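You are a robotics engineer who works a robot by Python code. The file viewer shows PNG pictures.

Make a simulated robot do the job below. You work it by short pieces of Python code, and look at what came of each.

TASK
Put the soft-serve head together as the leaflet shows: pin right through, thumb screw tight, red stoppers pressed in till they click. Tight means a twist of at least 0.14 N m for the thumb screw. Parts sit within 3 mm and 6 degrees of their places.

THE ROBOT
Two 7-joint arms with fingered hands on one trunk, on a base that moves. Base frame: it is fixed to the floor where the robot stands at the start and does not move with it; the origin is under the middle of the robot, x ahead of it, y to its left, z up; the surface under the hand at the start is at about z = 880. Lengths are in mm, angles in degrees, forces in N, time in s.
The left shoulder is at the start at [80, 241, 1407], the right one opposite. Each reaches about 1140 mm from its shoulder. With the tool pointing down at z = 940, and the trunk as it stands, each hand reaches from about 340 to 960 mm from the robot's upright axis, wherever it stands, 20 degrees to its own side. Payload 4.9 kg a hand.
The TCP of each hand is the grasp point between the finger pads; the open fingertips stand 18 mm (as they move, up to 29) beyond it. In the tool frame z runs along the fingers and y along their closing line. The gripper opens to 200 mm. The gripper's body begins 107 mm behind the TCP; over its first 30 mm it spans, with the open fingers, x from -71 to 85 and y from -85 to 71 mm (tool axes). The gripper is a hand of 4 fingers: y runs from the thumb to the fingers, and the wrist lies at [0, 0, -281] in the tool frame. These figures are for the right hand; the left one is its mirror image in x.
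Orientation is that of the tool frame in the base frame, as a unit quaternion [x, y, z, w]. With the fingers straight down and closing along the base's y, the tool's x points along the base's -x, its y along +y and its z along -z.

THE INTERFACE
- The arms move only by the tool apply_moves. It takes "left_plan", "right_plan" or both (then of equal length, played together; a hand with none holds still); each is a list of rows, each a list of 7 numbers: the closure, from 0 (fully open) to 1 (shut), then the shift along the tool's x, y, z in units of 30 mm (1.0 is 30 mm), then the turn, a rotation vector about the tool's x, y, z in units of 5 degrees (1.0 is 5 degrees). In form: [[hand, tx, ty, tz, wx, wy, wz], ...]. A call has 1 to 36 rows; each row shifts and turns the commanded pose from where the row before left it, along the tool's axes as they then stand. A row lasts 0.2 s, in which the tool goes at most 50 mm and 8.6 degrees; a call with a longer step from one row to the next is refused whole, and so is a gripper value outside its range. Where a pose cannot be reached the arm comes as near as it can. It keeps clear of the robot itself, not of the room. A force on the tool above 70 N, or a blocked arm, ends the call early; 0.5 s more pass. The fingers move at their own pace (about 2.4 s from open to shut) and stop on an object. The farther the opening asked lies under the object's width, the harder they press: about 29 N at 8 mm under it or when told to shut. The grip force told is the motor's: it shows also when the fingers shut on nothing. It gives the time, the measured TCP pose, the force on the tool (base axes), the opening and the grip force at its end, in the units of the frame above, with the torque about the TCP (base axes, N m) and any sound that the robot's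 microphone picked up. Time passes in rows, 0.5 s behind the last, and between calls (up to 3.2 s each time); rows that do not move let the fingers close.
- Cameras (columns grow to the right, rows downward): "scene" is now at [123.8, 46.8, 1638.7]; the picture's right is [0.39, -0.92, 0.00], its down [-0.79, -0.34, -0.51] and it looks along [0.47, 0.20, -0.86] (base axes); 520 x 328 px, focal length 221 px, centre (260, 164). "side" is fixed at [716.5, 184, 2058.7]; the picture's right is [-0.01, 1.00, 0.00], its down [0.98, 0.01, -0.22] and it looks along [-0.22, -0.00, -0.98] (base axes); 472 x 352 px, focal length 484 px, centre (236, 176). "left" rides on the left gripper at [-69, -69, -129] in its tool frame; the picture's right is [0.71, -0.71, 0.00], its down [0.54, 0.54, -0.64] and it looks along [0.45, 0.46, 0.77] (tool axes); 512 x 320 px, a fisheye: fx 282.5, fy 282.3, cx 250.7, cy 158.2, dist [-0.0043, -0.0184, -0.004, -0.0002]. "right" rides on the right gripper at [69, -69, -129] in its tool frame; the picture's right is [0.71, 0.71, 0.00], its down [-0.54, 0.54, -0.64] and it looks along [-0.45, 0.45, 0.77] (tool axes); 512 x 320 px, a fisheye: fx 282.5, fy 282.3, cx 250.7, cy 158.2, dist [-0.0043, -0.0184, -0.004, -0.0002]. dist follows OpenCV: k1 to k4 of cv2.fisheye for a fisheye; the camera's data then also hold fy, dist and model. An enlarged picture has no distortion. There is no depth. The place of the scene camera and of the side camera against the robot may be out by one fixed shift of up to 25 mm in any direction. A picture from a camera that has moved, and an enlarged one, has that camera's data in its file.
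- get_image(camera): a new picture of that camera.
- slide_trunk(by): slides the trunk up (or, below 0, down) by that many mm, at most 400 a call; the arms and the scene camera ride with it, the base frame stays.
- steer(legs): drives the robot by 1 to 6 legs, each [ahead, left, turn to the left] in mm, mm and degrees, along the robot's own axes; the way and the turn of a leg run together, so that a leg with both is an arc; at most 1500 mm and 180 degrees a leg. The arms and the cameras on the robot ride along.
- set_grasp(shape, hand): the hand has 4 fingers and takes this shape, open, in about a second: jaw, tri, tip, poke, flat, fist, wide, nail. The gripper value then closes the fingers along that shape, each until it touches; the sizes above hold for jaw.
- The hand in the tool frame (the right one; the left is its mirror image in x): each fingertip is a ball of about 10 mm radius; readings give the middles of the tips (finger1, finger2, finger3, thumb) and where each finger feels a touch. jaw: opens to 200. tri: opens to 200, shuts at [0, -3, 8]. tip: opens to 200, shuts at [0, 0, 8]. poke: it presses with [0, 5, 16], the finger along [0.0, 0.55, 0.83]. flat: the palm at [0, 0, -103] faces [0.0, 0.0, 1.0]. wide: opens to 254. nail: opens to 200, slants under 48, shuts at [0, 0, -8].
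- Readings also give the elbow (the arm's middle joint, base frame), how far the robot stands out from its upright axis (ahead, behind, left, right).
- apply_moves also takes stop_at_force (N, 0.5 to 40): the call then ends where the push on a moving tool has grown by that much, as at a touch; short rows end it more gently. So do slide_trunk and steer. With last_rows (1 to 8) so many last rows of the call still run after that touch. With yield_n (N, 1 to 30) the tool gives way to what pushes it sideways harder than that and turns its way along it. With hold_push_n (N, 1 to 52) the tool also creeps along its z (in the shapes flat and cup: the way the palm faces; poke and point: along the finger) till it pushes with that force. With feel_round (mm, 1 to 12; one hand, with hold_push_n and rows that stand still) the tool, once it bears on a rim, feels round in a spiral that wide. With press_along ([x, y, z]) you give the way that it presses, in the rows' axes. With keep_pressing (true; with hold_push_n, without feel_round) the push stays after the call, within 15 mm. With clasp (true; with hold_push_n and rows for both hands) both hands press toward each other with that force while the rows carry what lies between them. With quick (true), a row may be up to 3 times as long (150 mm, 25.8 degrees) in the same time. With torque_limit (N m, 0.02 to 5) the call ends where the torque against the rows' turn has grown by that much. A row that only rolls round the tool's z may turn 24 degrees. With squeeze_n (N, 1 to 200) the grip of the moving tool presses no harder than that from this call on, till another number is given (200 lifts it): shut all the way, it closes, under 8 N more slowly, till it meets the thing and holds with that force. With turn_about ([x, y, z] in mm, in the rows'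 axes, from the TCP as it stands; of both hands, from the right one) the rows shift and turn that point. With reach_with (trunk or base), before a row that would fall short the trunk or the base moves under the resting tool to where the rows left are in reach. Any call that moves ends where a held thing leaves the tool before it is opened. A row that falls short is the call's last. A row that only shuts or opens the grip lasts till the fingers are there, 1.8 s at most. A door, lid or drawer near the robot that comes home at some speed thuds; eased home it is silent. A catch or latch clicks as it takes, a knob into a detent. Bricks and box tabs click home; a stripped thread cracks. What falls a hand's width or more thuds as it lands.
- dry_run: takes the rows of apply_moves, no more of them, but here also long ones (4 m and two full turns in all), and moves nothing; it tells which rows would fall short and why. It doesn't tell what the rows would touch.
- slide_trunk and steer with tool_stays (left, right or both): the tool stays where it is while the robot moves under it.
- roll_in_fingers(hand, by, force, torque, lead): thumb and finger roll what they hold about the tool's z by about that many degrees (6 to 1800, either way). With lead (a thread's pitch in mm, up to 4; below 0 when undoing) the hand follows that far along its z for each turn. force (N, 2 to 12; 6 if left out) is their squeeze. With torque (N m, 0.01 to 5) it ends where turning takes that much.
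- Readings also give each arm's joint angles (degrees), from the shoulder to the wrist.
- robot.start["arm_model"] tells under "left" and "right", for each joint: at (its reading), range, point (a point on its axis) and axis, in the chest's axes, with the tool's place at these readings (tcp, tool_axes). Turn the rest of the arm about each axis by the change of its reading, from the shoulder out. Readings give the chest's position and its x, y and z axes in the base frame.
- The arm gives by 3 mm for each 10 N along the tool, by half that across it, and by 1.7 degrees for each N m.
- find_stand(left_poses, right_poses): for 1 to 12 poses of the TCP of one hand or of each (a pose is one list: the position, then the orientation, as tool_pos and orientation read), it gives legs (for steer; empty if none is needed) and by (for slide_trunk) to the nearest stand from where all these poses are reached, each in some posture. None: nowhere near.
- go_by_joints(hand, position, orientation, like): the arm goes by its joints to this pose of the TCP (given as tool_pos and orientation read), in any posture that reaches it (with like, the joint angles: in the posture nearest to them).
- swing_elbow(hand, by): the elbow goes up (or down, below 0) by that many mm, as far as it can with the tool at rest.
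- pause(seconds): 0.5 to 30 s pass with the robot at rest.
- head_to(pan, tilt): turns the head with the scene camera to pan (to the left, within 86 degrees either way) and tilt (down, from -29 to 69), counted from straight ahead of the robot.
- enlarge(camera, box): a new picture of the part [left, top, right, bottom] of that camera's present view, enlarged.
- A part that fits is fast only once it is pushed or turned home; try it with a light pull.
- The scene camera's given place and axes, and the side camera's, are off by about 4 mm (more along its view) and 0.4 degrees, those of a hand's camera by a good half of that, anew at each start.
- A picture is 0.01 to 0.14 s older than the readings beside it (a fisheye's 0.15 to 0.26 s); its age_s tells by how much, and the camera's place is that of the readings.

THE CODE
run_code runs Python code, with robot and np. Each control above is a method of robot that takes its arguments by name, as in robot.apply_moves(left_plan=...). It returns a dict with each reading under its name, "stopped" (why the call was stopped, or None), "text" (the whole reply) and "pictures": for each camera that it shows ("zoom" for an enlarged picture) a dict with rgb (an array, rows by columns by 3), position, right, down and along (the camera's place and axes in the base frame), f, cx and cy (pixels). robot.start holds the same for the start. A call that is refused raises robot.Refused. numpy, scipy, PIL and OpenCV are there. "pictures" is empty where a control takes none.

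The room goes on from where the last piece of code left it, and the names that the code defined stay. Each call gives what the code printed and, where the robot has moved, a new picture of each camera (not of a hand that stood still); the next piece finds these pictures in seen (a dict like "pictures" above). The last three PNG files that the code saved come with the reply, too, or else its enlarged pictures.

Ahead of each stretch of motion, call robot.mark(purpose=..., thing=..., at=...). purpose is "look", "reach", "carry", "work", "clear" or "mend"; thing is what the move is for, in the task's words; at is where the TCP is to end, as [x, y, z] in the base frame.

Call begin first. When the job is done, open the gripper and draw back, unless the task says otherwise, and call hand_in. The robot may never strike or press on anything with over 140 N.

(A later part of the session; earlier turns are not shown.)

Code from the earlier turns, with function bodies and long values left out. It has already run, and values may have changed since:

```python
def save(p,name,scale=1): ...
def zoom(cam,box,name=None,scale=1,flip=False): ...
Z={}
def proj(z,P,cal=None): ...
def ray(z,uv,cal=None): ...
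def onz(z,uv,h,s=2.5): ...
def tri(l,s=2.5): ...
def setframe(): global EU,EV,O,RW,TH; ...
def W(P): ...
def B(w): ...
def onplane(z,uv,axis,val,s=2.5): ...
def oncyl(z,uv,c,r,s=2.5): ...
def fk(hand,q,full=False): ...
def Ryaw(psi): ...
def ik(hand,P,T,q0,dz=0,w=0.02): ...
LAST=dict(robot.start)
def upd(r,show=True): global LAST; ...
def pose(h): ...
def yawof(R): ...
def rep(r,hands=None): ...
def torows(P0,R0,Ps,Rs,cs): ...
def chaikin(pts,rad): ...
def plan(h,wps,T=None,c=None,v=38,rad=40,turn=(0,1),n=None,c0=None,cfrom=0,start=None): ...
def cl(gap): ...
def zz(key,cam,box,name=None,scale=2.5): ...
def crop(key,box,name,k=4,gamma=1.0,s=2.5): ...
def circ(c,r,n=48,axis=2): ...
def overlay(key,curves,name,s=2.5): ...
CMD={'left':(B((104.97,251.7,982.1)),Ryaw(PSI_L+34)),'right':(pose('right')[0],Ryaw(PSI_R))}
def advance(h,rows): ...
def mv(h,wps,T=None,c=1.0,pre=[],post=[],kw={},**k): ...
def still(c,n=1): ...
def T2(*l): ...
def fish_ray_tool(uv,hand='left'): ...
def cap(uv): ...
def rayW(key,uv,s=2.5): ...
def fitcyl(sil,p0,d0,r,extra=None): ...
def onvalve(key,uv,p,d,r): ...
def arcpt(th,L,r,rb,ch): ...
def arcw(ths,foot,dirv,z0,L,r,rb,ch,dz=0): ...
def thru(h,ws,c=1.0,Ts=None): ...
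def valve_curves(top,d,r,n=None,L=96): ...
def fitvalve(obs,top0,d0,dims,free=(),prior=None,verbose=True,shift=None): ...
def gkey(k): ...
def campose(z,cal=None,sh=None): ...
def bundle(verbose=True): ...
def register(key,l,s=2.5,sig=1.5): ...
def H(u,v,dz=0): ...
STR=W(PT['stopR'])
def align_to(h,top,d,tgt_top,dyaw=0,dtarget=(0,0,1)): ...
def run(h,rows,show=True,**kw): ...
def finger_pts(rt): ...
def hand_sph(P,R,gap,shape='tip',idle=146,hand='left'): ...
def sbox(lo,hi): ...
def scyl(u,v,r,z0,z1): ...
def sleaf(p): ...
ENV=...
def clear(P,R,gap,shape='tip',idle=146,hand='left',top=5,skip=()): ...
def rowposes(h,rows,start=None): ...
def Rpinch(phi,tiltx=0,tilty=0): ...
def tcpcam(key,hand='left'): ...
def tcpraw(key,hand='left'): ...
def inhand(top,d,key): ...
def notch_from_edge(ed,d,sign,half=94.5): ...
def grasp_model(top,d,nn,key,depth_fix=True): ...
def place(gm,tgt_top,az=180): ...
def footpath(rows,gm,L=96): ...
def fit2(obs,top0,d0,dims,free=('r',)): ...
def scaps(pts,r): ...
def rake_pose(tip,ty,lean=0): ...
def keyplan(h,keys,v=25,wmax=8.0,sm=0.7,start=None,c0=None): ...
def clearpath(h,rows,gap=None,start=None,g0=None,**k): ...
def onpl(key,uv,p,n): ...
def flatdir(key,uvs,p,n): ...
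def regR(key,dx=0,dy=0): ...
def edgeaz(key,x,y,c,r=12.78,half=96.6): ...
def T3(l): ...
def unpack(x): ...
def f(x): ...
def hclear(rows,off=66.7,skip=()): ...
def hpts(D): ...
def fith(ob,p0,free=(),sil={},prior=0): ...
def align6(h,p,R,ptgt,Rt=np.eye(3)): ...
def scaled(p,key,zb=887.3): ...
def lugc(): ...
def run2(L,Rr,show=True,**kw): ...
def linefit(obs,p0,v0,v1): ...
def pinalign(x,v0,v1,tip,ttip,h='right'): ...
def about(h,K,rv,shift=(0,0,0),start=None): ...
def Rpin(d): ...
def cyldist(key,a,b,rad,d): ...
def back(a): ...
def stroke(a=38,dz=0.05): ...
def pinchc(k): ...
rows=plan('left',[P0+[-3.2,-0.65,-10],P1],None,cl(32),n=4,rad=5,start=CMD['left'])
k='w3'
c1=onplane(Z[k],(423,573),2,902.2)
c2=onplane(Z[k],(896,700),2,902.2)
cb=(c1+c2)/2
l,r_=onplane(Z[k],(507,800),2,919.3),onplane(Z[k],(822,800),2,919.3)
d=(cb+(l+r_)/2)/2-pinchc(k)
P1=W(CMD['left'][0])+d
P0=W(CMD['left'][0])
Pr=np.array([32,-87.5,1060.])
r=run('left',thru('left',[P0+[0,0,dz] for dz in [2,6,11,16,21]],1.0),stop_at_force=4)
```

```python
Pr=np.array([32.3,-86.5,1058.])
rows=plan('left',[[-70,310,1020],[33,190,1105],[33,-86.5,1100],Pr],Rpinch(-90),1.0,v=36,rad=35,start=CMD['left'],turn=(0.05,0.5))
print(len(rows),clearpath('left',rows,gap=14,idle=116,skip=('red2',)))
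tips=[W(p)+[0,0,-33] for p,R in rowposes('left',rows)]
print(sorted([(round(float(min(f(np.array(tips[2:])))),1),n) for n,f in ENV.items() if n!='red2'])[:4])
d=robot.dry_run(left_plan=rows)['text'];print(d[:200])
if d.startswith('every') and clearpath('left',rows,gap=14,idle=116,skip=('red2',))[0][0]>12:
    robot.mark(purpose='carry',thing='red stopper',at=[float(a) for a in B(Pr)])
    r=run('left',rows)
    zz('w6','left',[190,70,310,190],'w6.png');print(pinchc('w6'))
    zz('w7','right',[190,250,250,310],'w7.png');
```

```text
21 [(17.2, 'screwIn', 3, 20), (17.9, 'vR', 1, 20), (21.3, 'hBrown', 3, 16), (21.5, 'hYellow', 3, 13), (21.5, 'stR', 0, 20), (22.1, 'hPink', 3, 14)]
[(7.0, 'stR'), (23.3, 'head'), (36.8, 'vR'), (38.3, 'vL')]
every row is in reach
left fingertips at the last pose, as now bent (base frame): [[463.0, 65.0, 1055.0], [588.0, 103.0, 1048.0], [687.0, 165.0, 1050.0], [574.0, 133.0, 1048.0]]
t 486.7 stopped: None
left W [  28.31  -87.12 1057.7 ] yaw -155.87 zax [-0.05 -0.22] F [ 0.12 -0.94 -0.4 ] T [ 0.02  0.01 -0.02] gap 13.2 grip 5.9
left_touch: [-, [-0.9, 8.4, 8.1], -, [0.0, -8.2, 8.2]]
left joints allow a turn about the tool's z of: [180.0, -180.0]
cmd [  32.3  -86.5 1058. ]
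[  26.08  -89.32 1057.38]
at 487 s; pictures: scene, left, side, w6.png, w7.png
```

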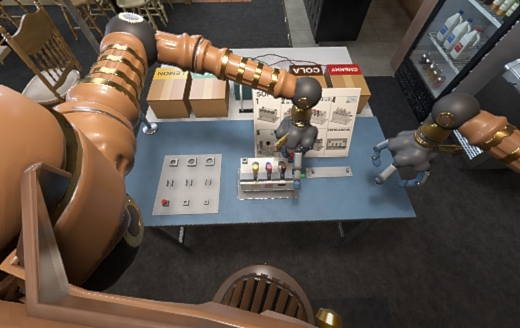

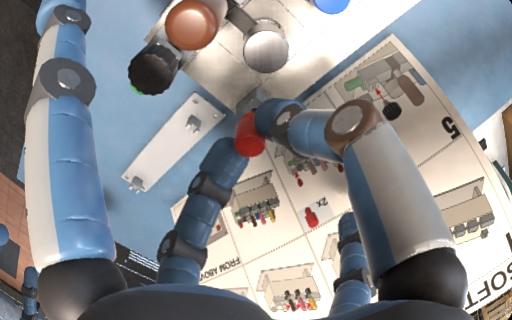

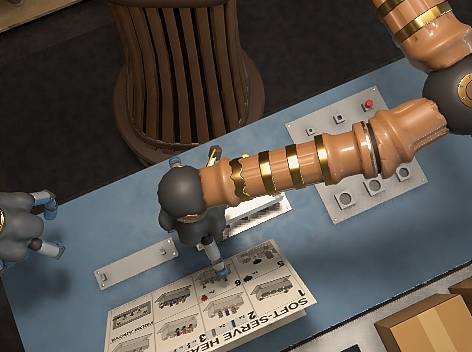

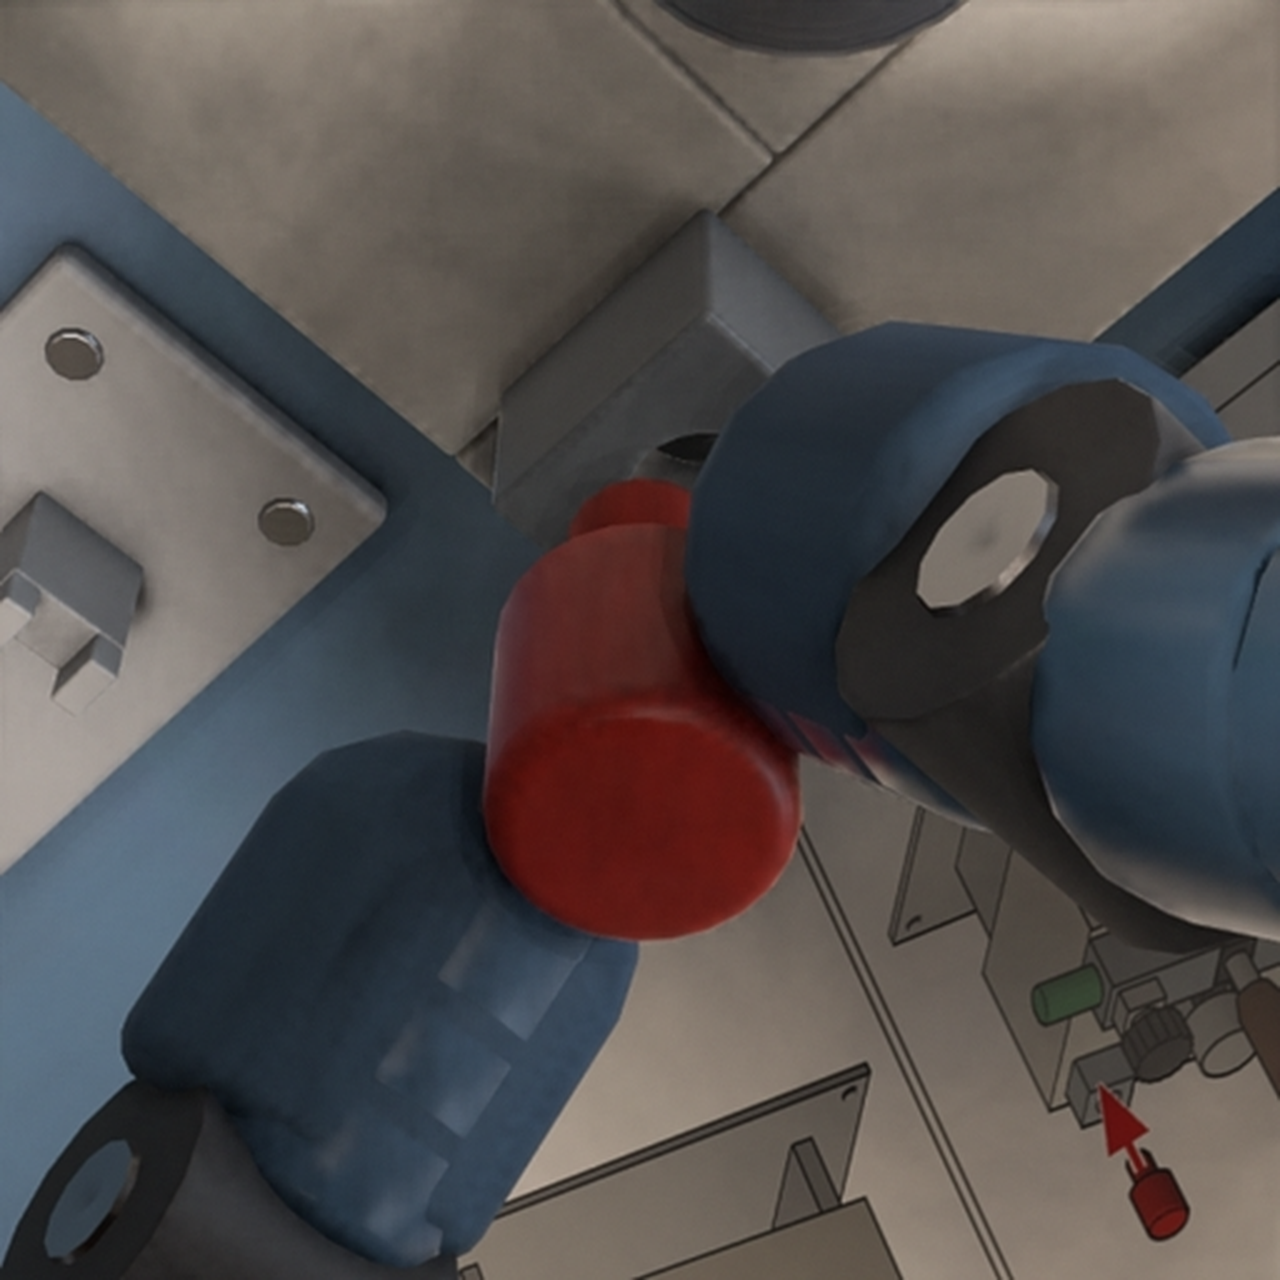

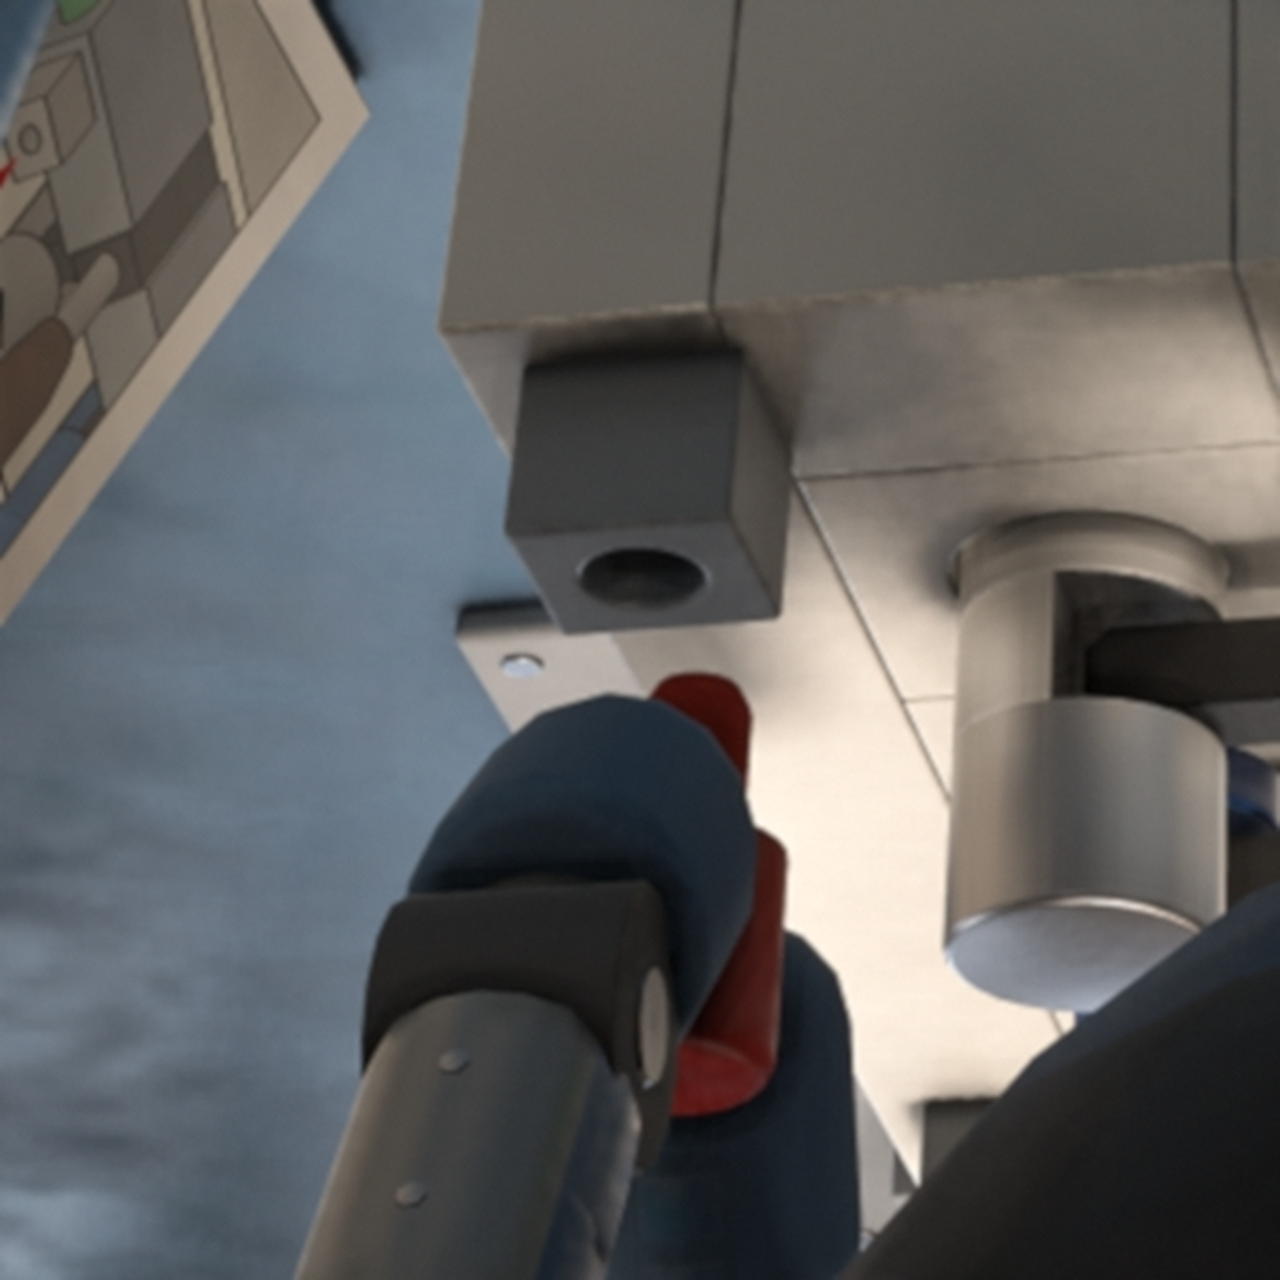

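```python
k='w6';a=onplane(Z[k],(710,314),2,1017.7);b=onplane(Z[k],(493,500),2,1017.7);print(a,b,np.linalg.norm(a-b),onplane(Z[k],(708,210),2,1001.7))
hw=np.linalg.norm(a-b)/2
def stopax(k,top=(643,820),tip=(641,481)):
    tc=tcpcam(k,'left');R=pose('left')[1];a=(R@np.array([1,1,0.])/2**.5)@RW
    t=onplane(Z[k],top,2,tc[2]-1.2);return t
register(k,[(STR+[-10,10,0],(710,314)),(STR+[-10,-10,0],(493,500)),(STR+[-10,10,-16],(708,210))],sig=4)
print('axis',stopax(k),pinchc(k))
register('w7',[(STR,(642,578))],sig=4)
print(onplane(Z['w7'],(698,690),1,stopax(k)[1]))
# reference from the holder
k='w4';print('ref',stopax(k,(641,820)),(onplane(Z[k],(401,585),2,902.2)+[11,11,0]))
```

```text
[  20.9   -78.11 1017.7 ] [  20.36  -98.23 1017.7 ] 20.122075957839648 [  21.26  -78.34 1001.7 ]
w6 shift [1.51 0.78 1.81] maxres 0.59
axis [  27.7   -88.65 1057.98] [  27.59  -88.54 1059.19]
w7 shift [-0.7  -0.67 -2.05] maxres 0.0
[  26.78  -88.65 1028.29]
ref [-84.9  329.01 919.97] [-84.51 329.06 902.2 ]
at 487 s; pictures: none, as the robot has not moved
```

```python
P0=W(CMD['left'][0]);P1=P0+[5.9,0.6,-5.5]
robot.mark(purpose='carry',thing='red stopper',at=[float(a) for a in B(P1)])
r=run('left',thru('left',[P0+[2.5,0.3,-1],P0+[5.2,0.5,-3],P1],1.0),stop_at_force=3)
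zz('w6','left',[190,70,310,190],'w6.png');print(pinchc('w6'))
zz('w7','right',[190,250,250,310],'w7.png');
```

```text
t 487.6 stopped: None
left W [  33.14  -88.34 1050.5 ] yaw -155.87 zax [-0.16 -0.2 ] F [-0.28  0.35 -1.  ] T [0. 0. 0.] gap 13.2 grip 6.3
left_touch: [-, [-0.9, 7.6, 8.3], -, [-1.0, -9.1, 8.3]]
left joints allow a turn about the tool's z of: [180.0, -180.0]
cmd [  38.2  -85.9 1052.5]
[  32.26  -90.11 1050.81]
at 488 s; pictures: scene, left, side, w6.png, w7.png
```

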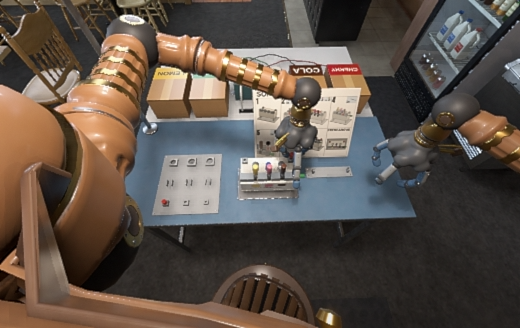

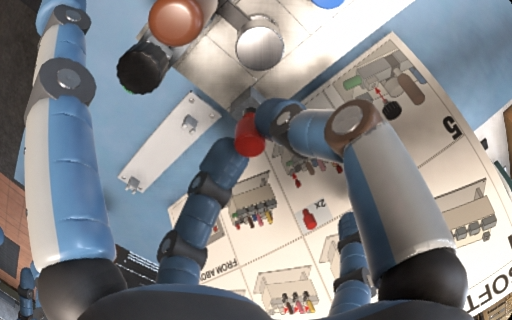

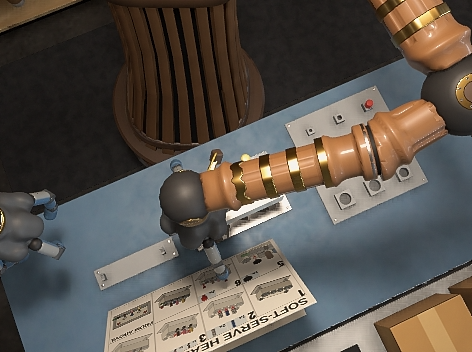

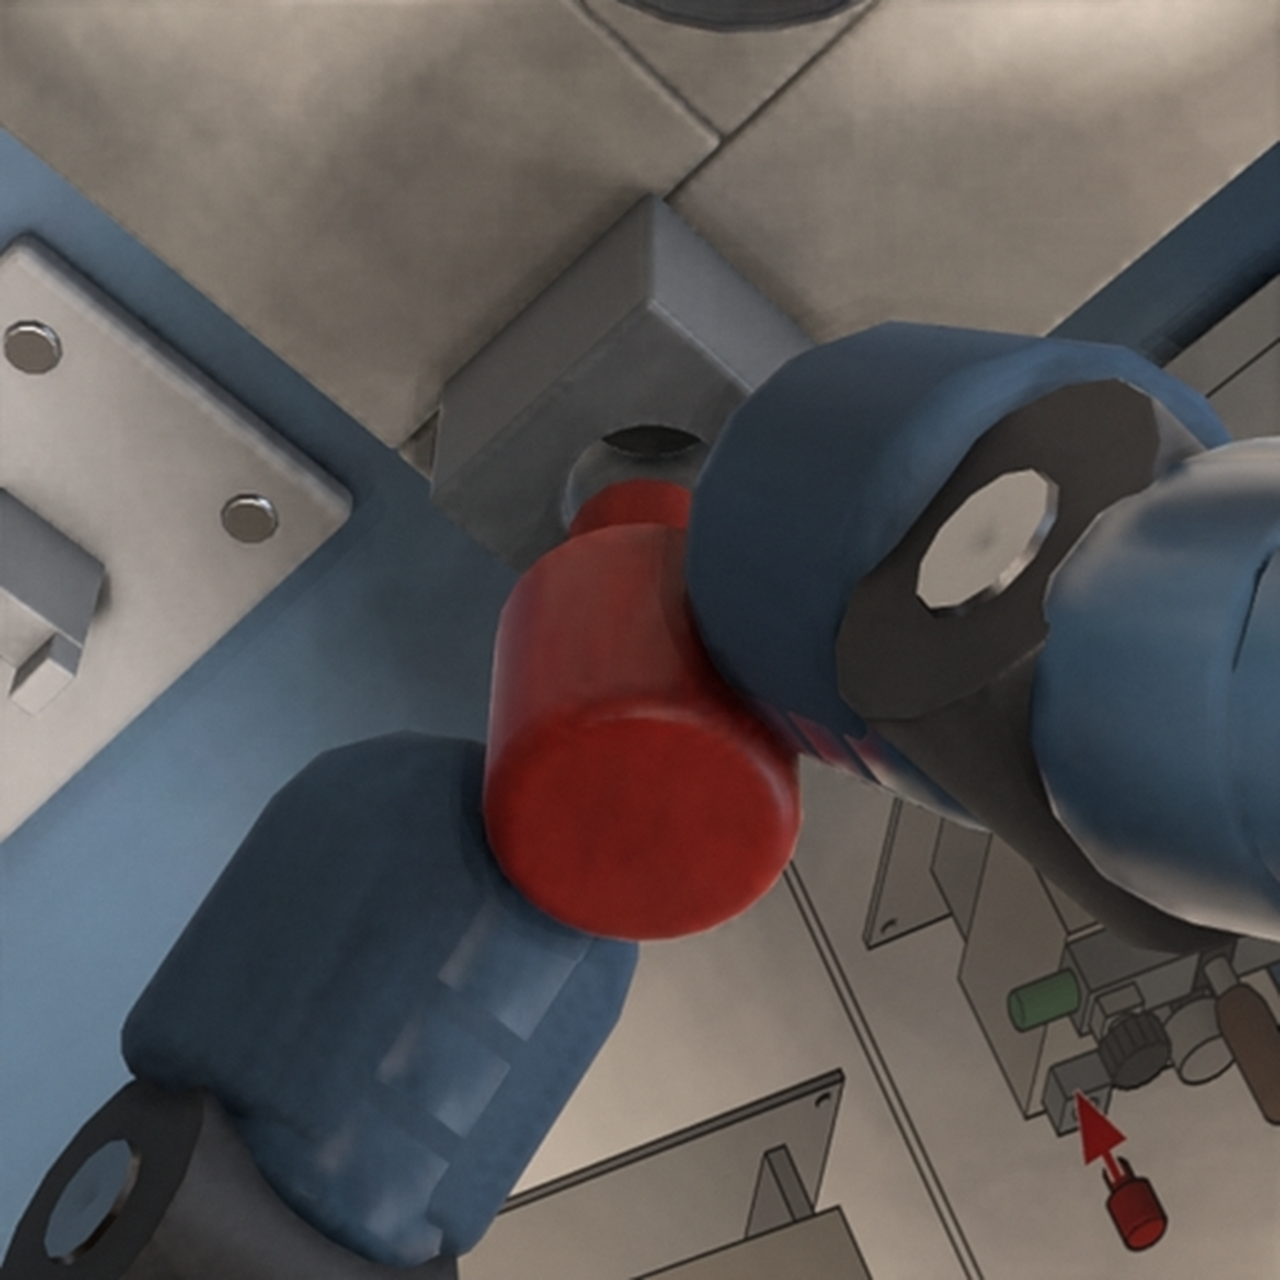

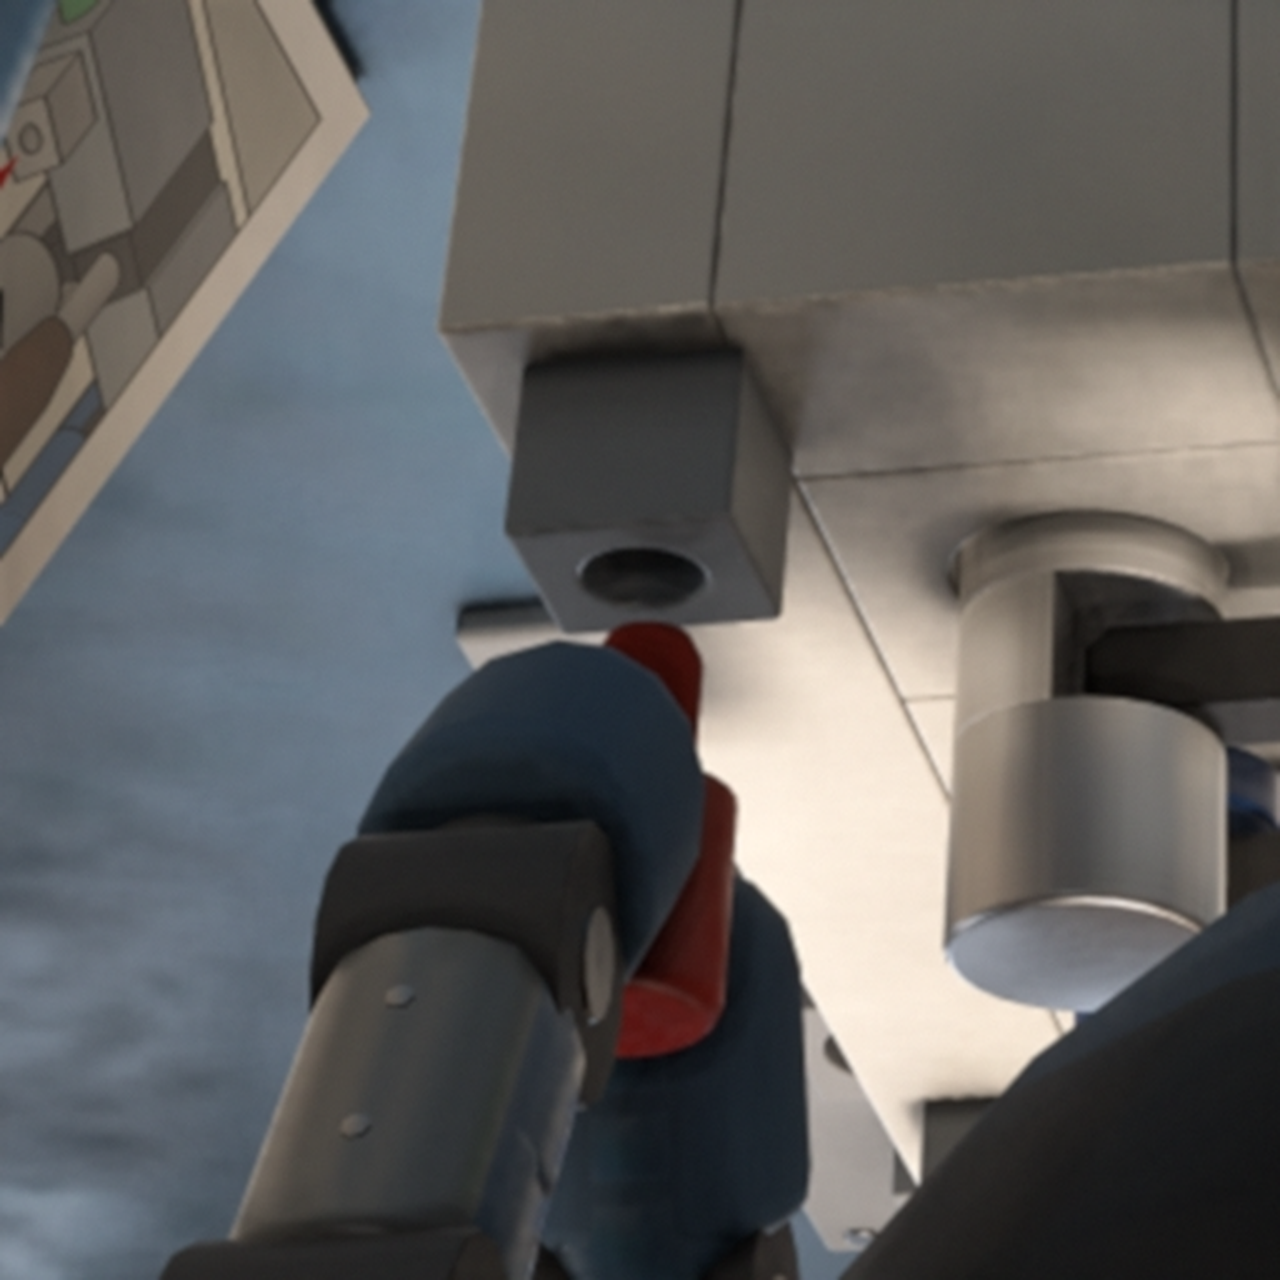

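```python
P0=W(CMD['left'][0])+[1.0,0.1,0]
dz=[2,4.5,7,9.5,12,14,16,18,20,22]
robot.mark(purpose='carry',thing='red stopper',at=[float(a) for a in B(P0-[0,0,19])])
r=run('left',thru('left',[P0-[0,0,d] for d in dz],1.0),stop_at_force=4)
zz('w6','left',[190,70,310,190],'w6.png');print(pinchc('w6'))
zz('w7','right',[190,250,250,310],'w7.png');
```

```text
t 490.1 stopped: stopped in row 10 (left hand): the force on the tool changed by as much as was asked; the commanded pose now lies on the row's line, as far along as the tool got
left W [  34.81  -87.56 1033.9 ] yaw -155.87 zax [-0.36 -0.04] F [-1.28 -1.61 -0.4 ] T [-0.01  0.04  0.  ] gap 13.6 grip 5.5
left_touch: [-, [-2.2, 9.5, 8.1], -, [-0.3, -8.8, 8.3]]
left joints allow a turn about the tool's z of: [180.0, -180.0]
heard: snap
stopped in row 10 (left hand): the force on the tool changed by as much as was asked; the commanded pose now lies on the row's line, as far along as the tool got
cmd [  39.2  -85.8 1033.9]
[  33.83  -87.26 1034.88]
at 490 s; pictures: scene, left, side, w6.png, w7.png
```

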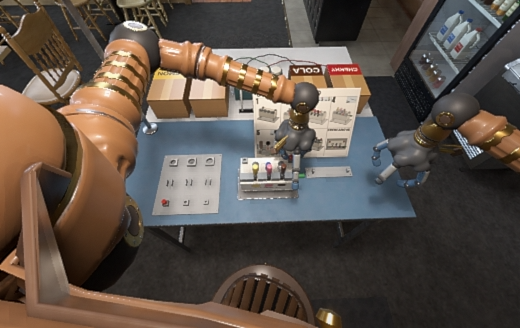

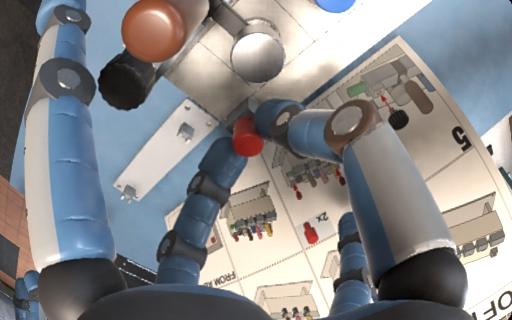

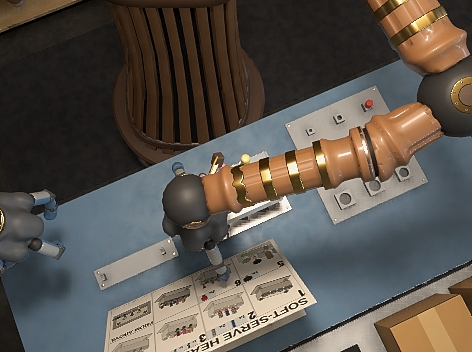

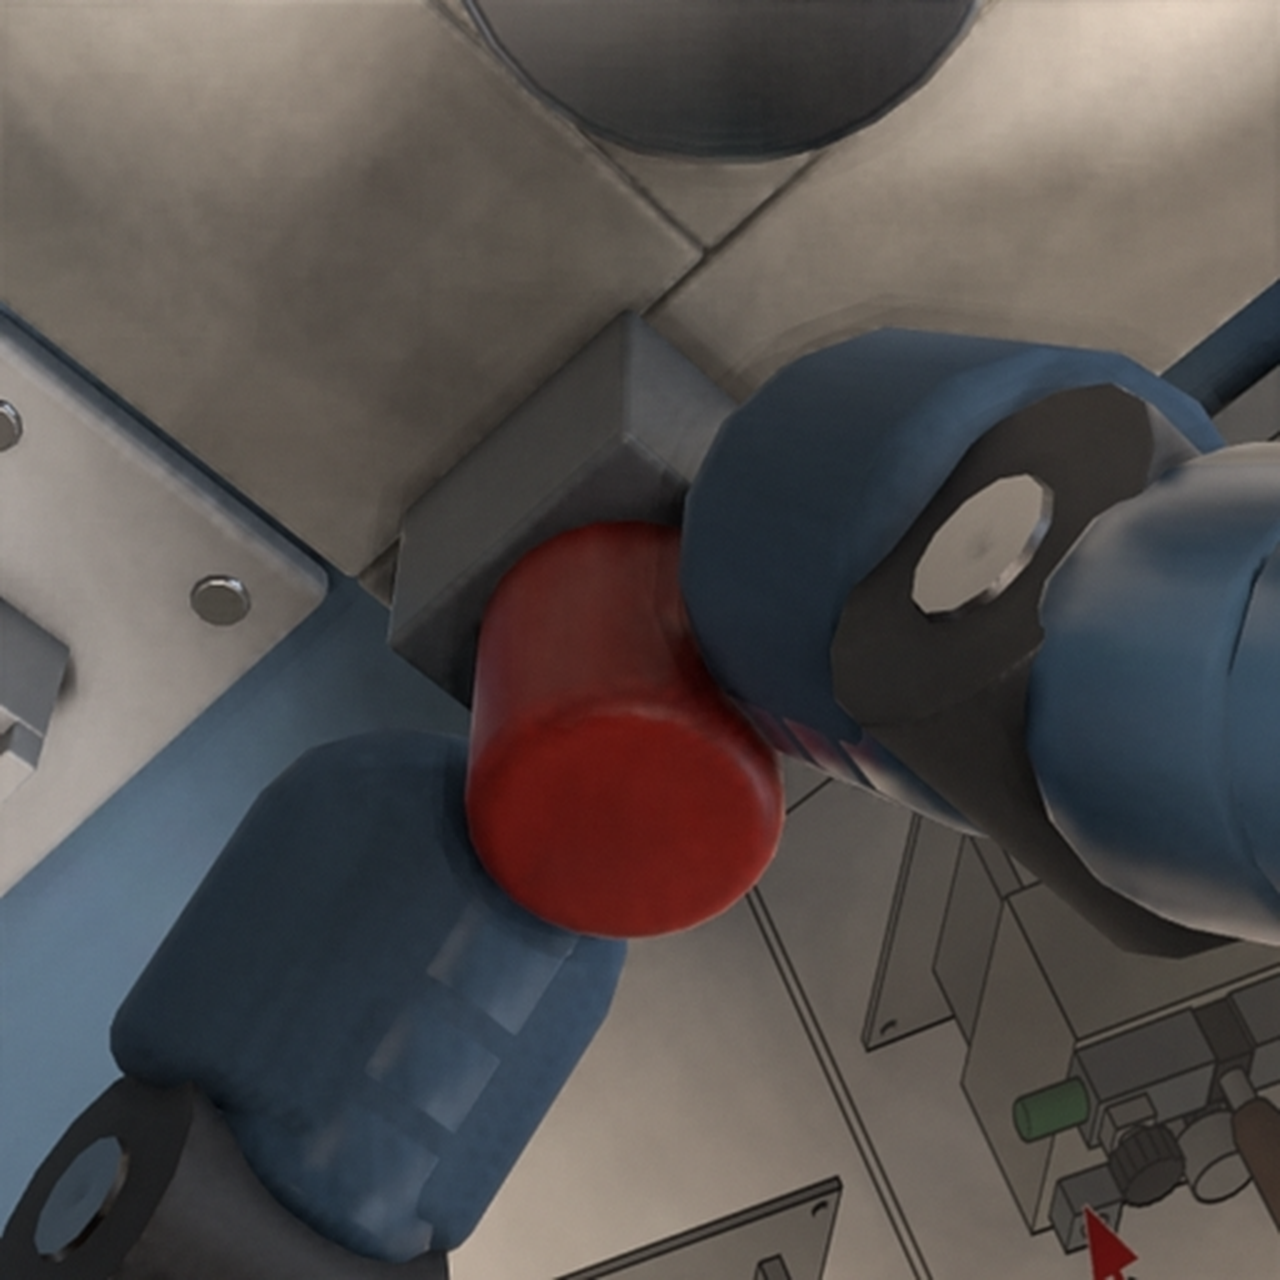

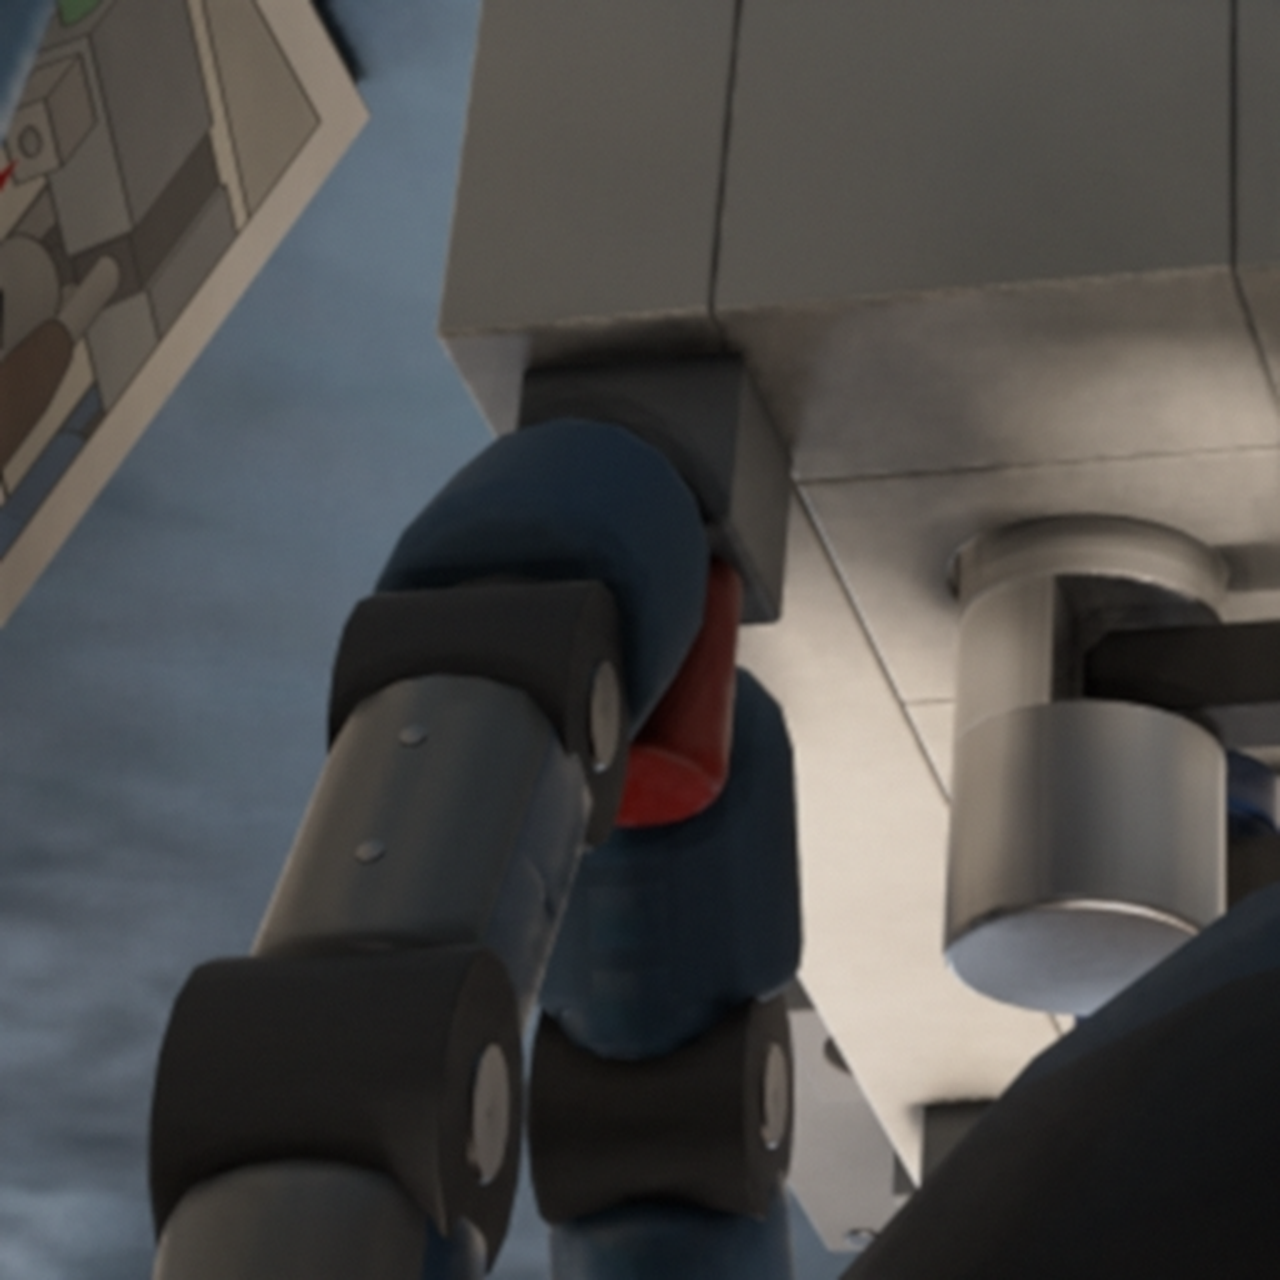

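```python
k='w6';register(k,[(STR+[-10,10,0],(627,437)),(STR+[-10,-10,0],(389,646)),(STR+[-10,10,-16],(630,312))],sig=4)
e=STR+9*np.array([-1,1,0])/2**.5
print('cap bottom edge',onplane(Z[k],(626,520),0,e[0]))
register('w7',[(STR+[-10,10,0],(780,621)),(STR+[-10,-10,-16],(742,355))],sig=4)
print('cap top far edge',onplane(Z['w7'],(645,828),1,STR[1]+8.3))
P0=W(CMD['left'][0])
robot.mark(purpose='work',thing='red stopper',at=[float(a) for a in B(P0+[0,0,1.5])])
r=run('left',thru('left',[P0+[-0.4,-0.4,0.7],P0+[-0.5,-0.5,1.4]],1.0)+still(1.0,3),stop_at_force=3)
zz('w8','left',[190,70,310,190],'w8.png');
```

```text
w6 shift [ 1.4  -1.17 -2.15] maxres 0.33
cap bottom edge [  26.75  -81.74 1017.9 ]
w7 shift [-2.28 -9.26  1.02] maxres 0.17
cap top far edge [  33.7   -79.74 1036.07]
t 491.4 stopped: stopped in row 4 (left hand): the force on the tool changed by as much as was asked; the commanded pose now lies on the row's line, as far along as the tool got
left W [  34.32  -87.44 1034.1 ] yaw -155.87 zax [-0.25 -0.06] F [ 0.65 -1.95 -2.4 ] T [-0.   -0.01  0.01] gap 13.4 grip 6.4
left_mean force: [0.41, -1.83, -3.8]
left_touch: [-, [-1.7, 8.9, 8.0], -, [-1.1, -8.9, 7.9]]
right_mean force: [0.78, -0.16, -0.01]
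left joints allow a turn about the tool's z of: [180.0, -180.0]
stopped in row 4 (left hand): the force on the tool changed by as much as was asked; the commanded pose now lies on the row's line, as far along as the tool got
cmd [  38.7  -86.3 1035.3]
at 491 s; pictures: scene, side, w8.png
```

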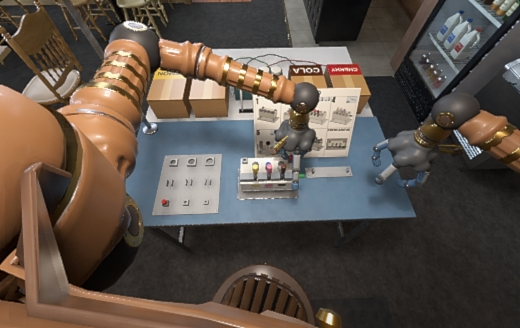

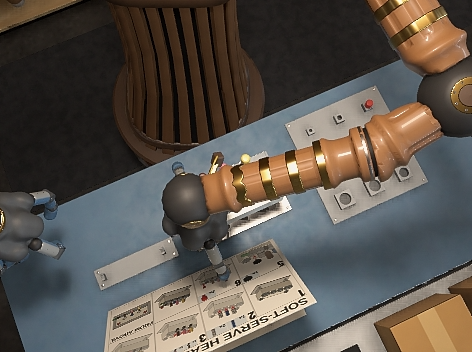

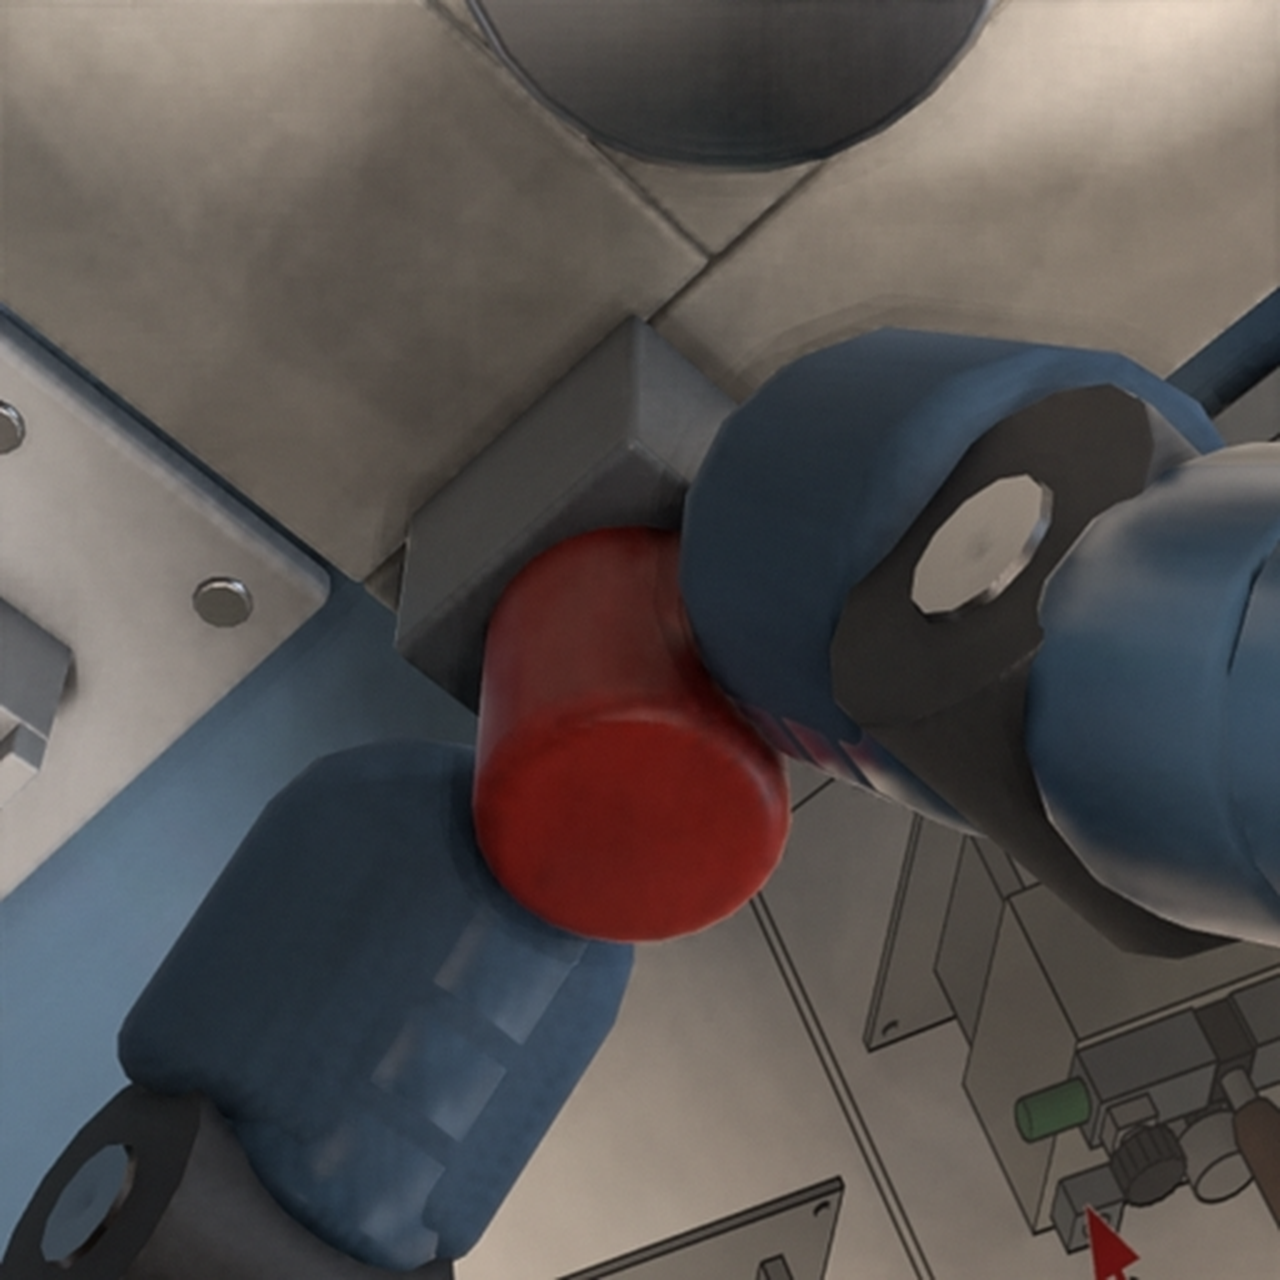

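```python
ENV['stopR']=scyl(33.1,-88,9,1017,1036);ENV.pop('red2',None);ENV['blk2']=sbox((-96,319,887),(-73,341,902.3))
P0=W(CMD['left'][0]);Pt=np.array([-84.0,411.2,934.])
rows=still(cl(30))+plan('left',[P0+[0,0,66],[36,190,1105],[-82,410,1010],Pt],Rpinch(-72),cl(32),v=42,rad=35,start=CMD['left'],turn=(0.5,0.92))
cp=clearpath('left',rows,skip=('stopR','stR','red1'));print(len(rows),cp);d=robot.dry_run(left_plan=rows)['text'];print(d[:100])
if d.startswith('every') and cp[0][0]>9:
    robot.mark(purpose='reach',thing='red stopper',at=[float(a) for a in B(Pt)])
    r=run('left',rows)
    zz('x1','left',[190,70,310,190],'x1.png');print(pinchc('x1'))
    zz('x2','right',[190,250,250,310],'x2.png');
```

```text
22 [(12.1, 'leaf', 2, 0), (14.6, 'head', 1, 0), (14.6, 'vR', 1, 0), (20.9, 'hBrown', 3, 0), (23.3, 'screwIn', 3, 0), (27.7, 'plate', 0, 21)]
every row is in reach
left fingertips at the last pose, as now bent (base frame): [[175.0, 437.0, 93
t 497.0 stopped: None
left W [-87.83 410.88 931.3 ] yaw -137.91 zax [-0.36 -0.21] F [0.26 0.1  0.8 ] T [-0.04 -0.01  0.01] gap 31.4 grip 0.2
left joints allow a turn about the tool's z of: [170.0, -180.0]
cmd [-84.  411.2 934. ]
[-88.69 408.65 931.69]
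at 497 s; pictures: scene, left, side, x1.png, x2.png
```

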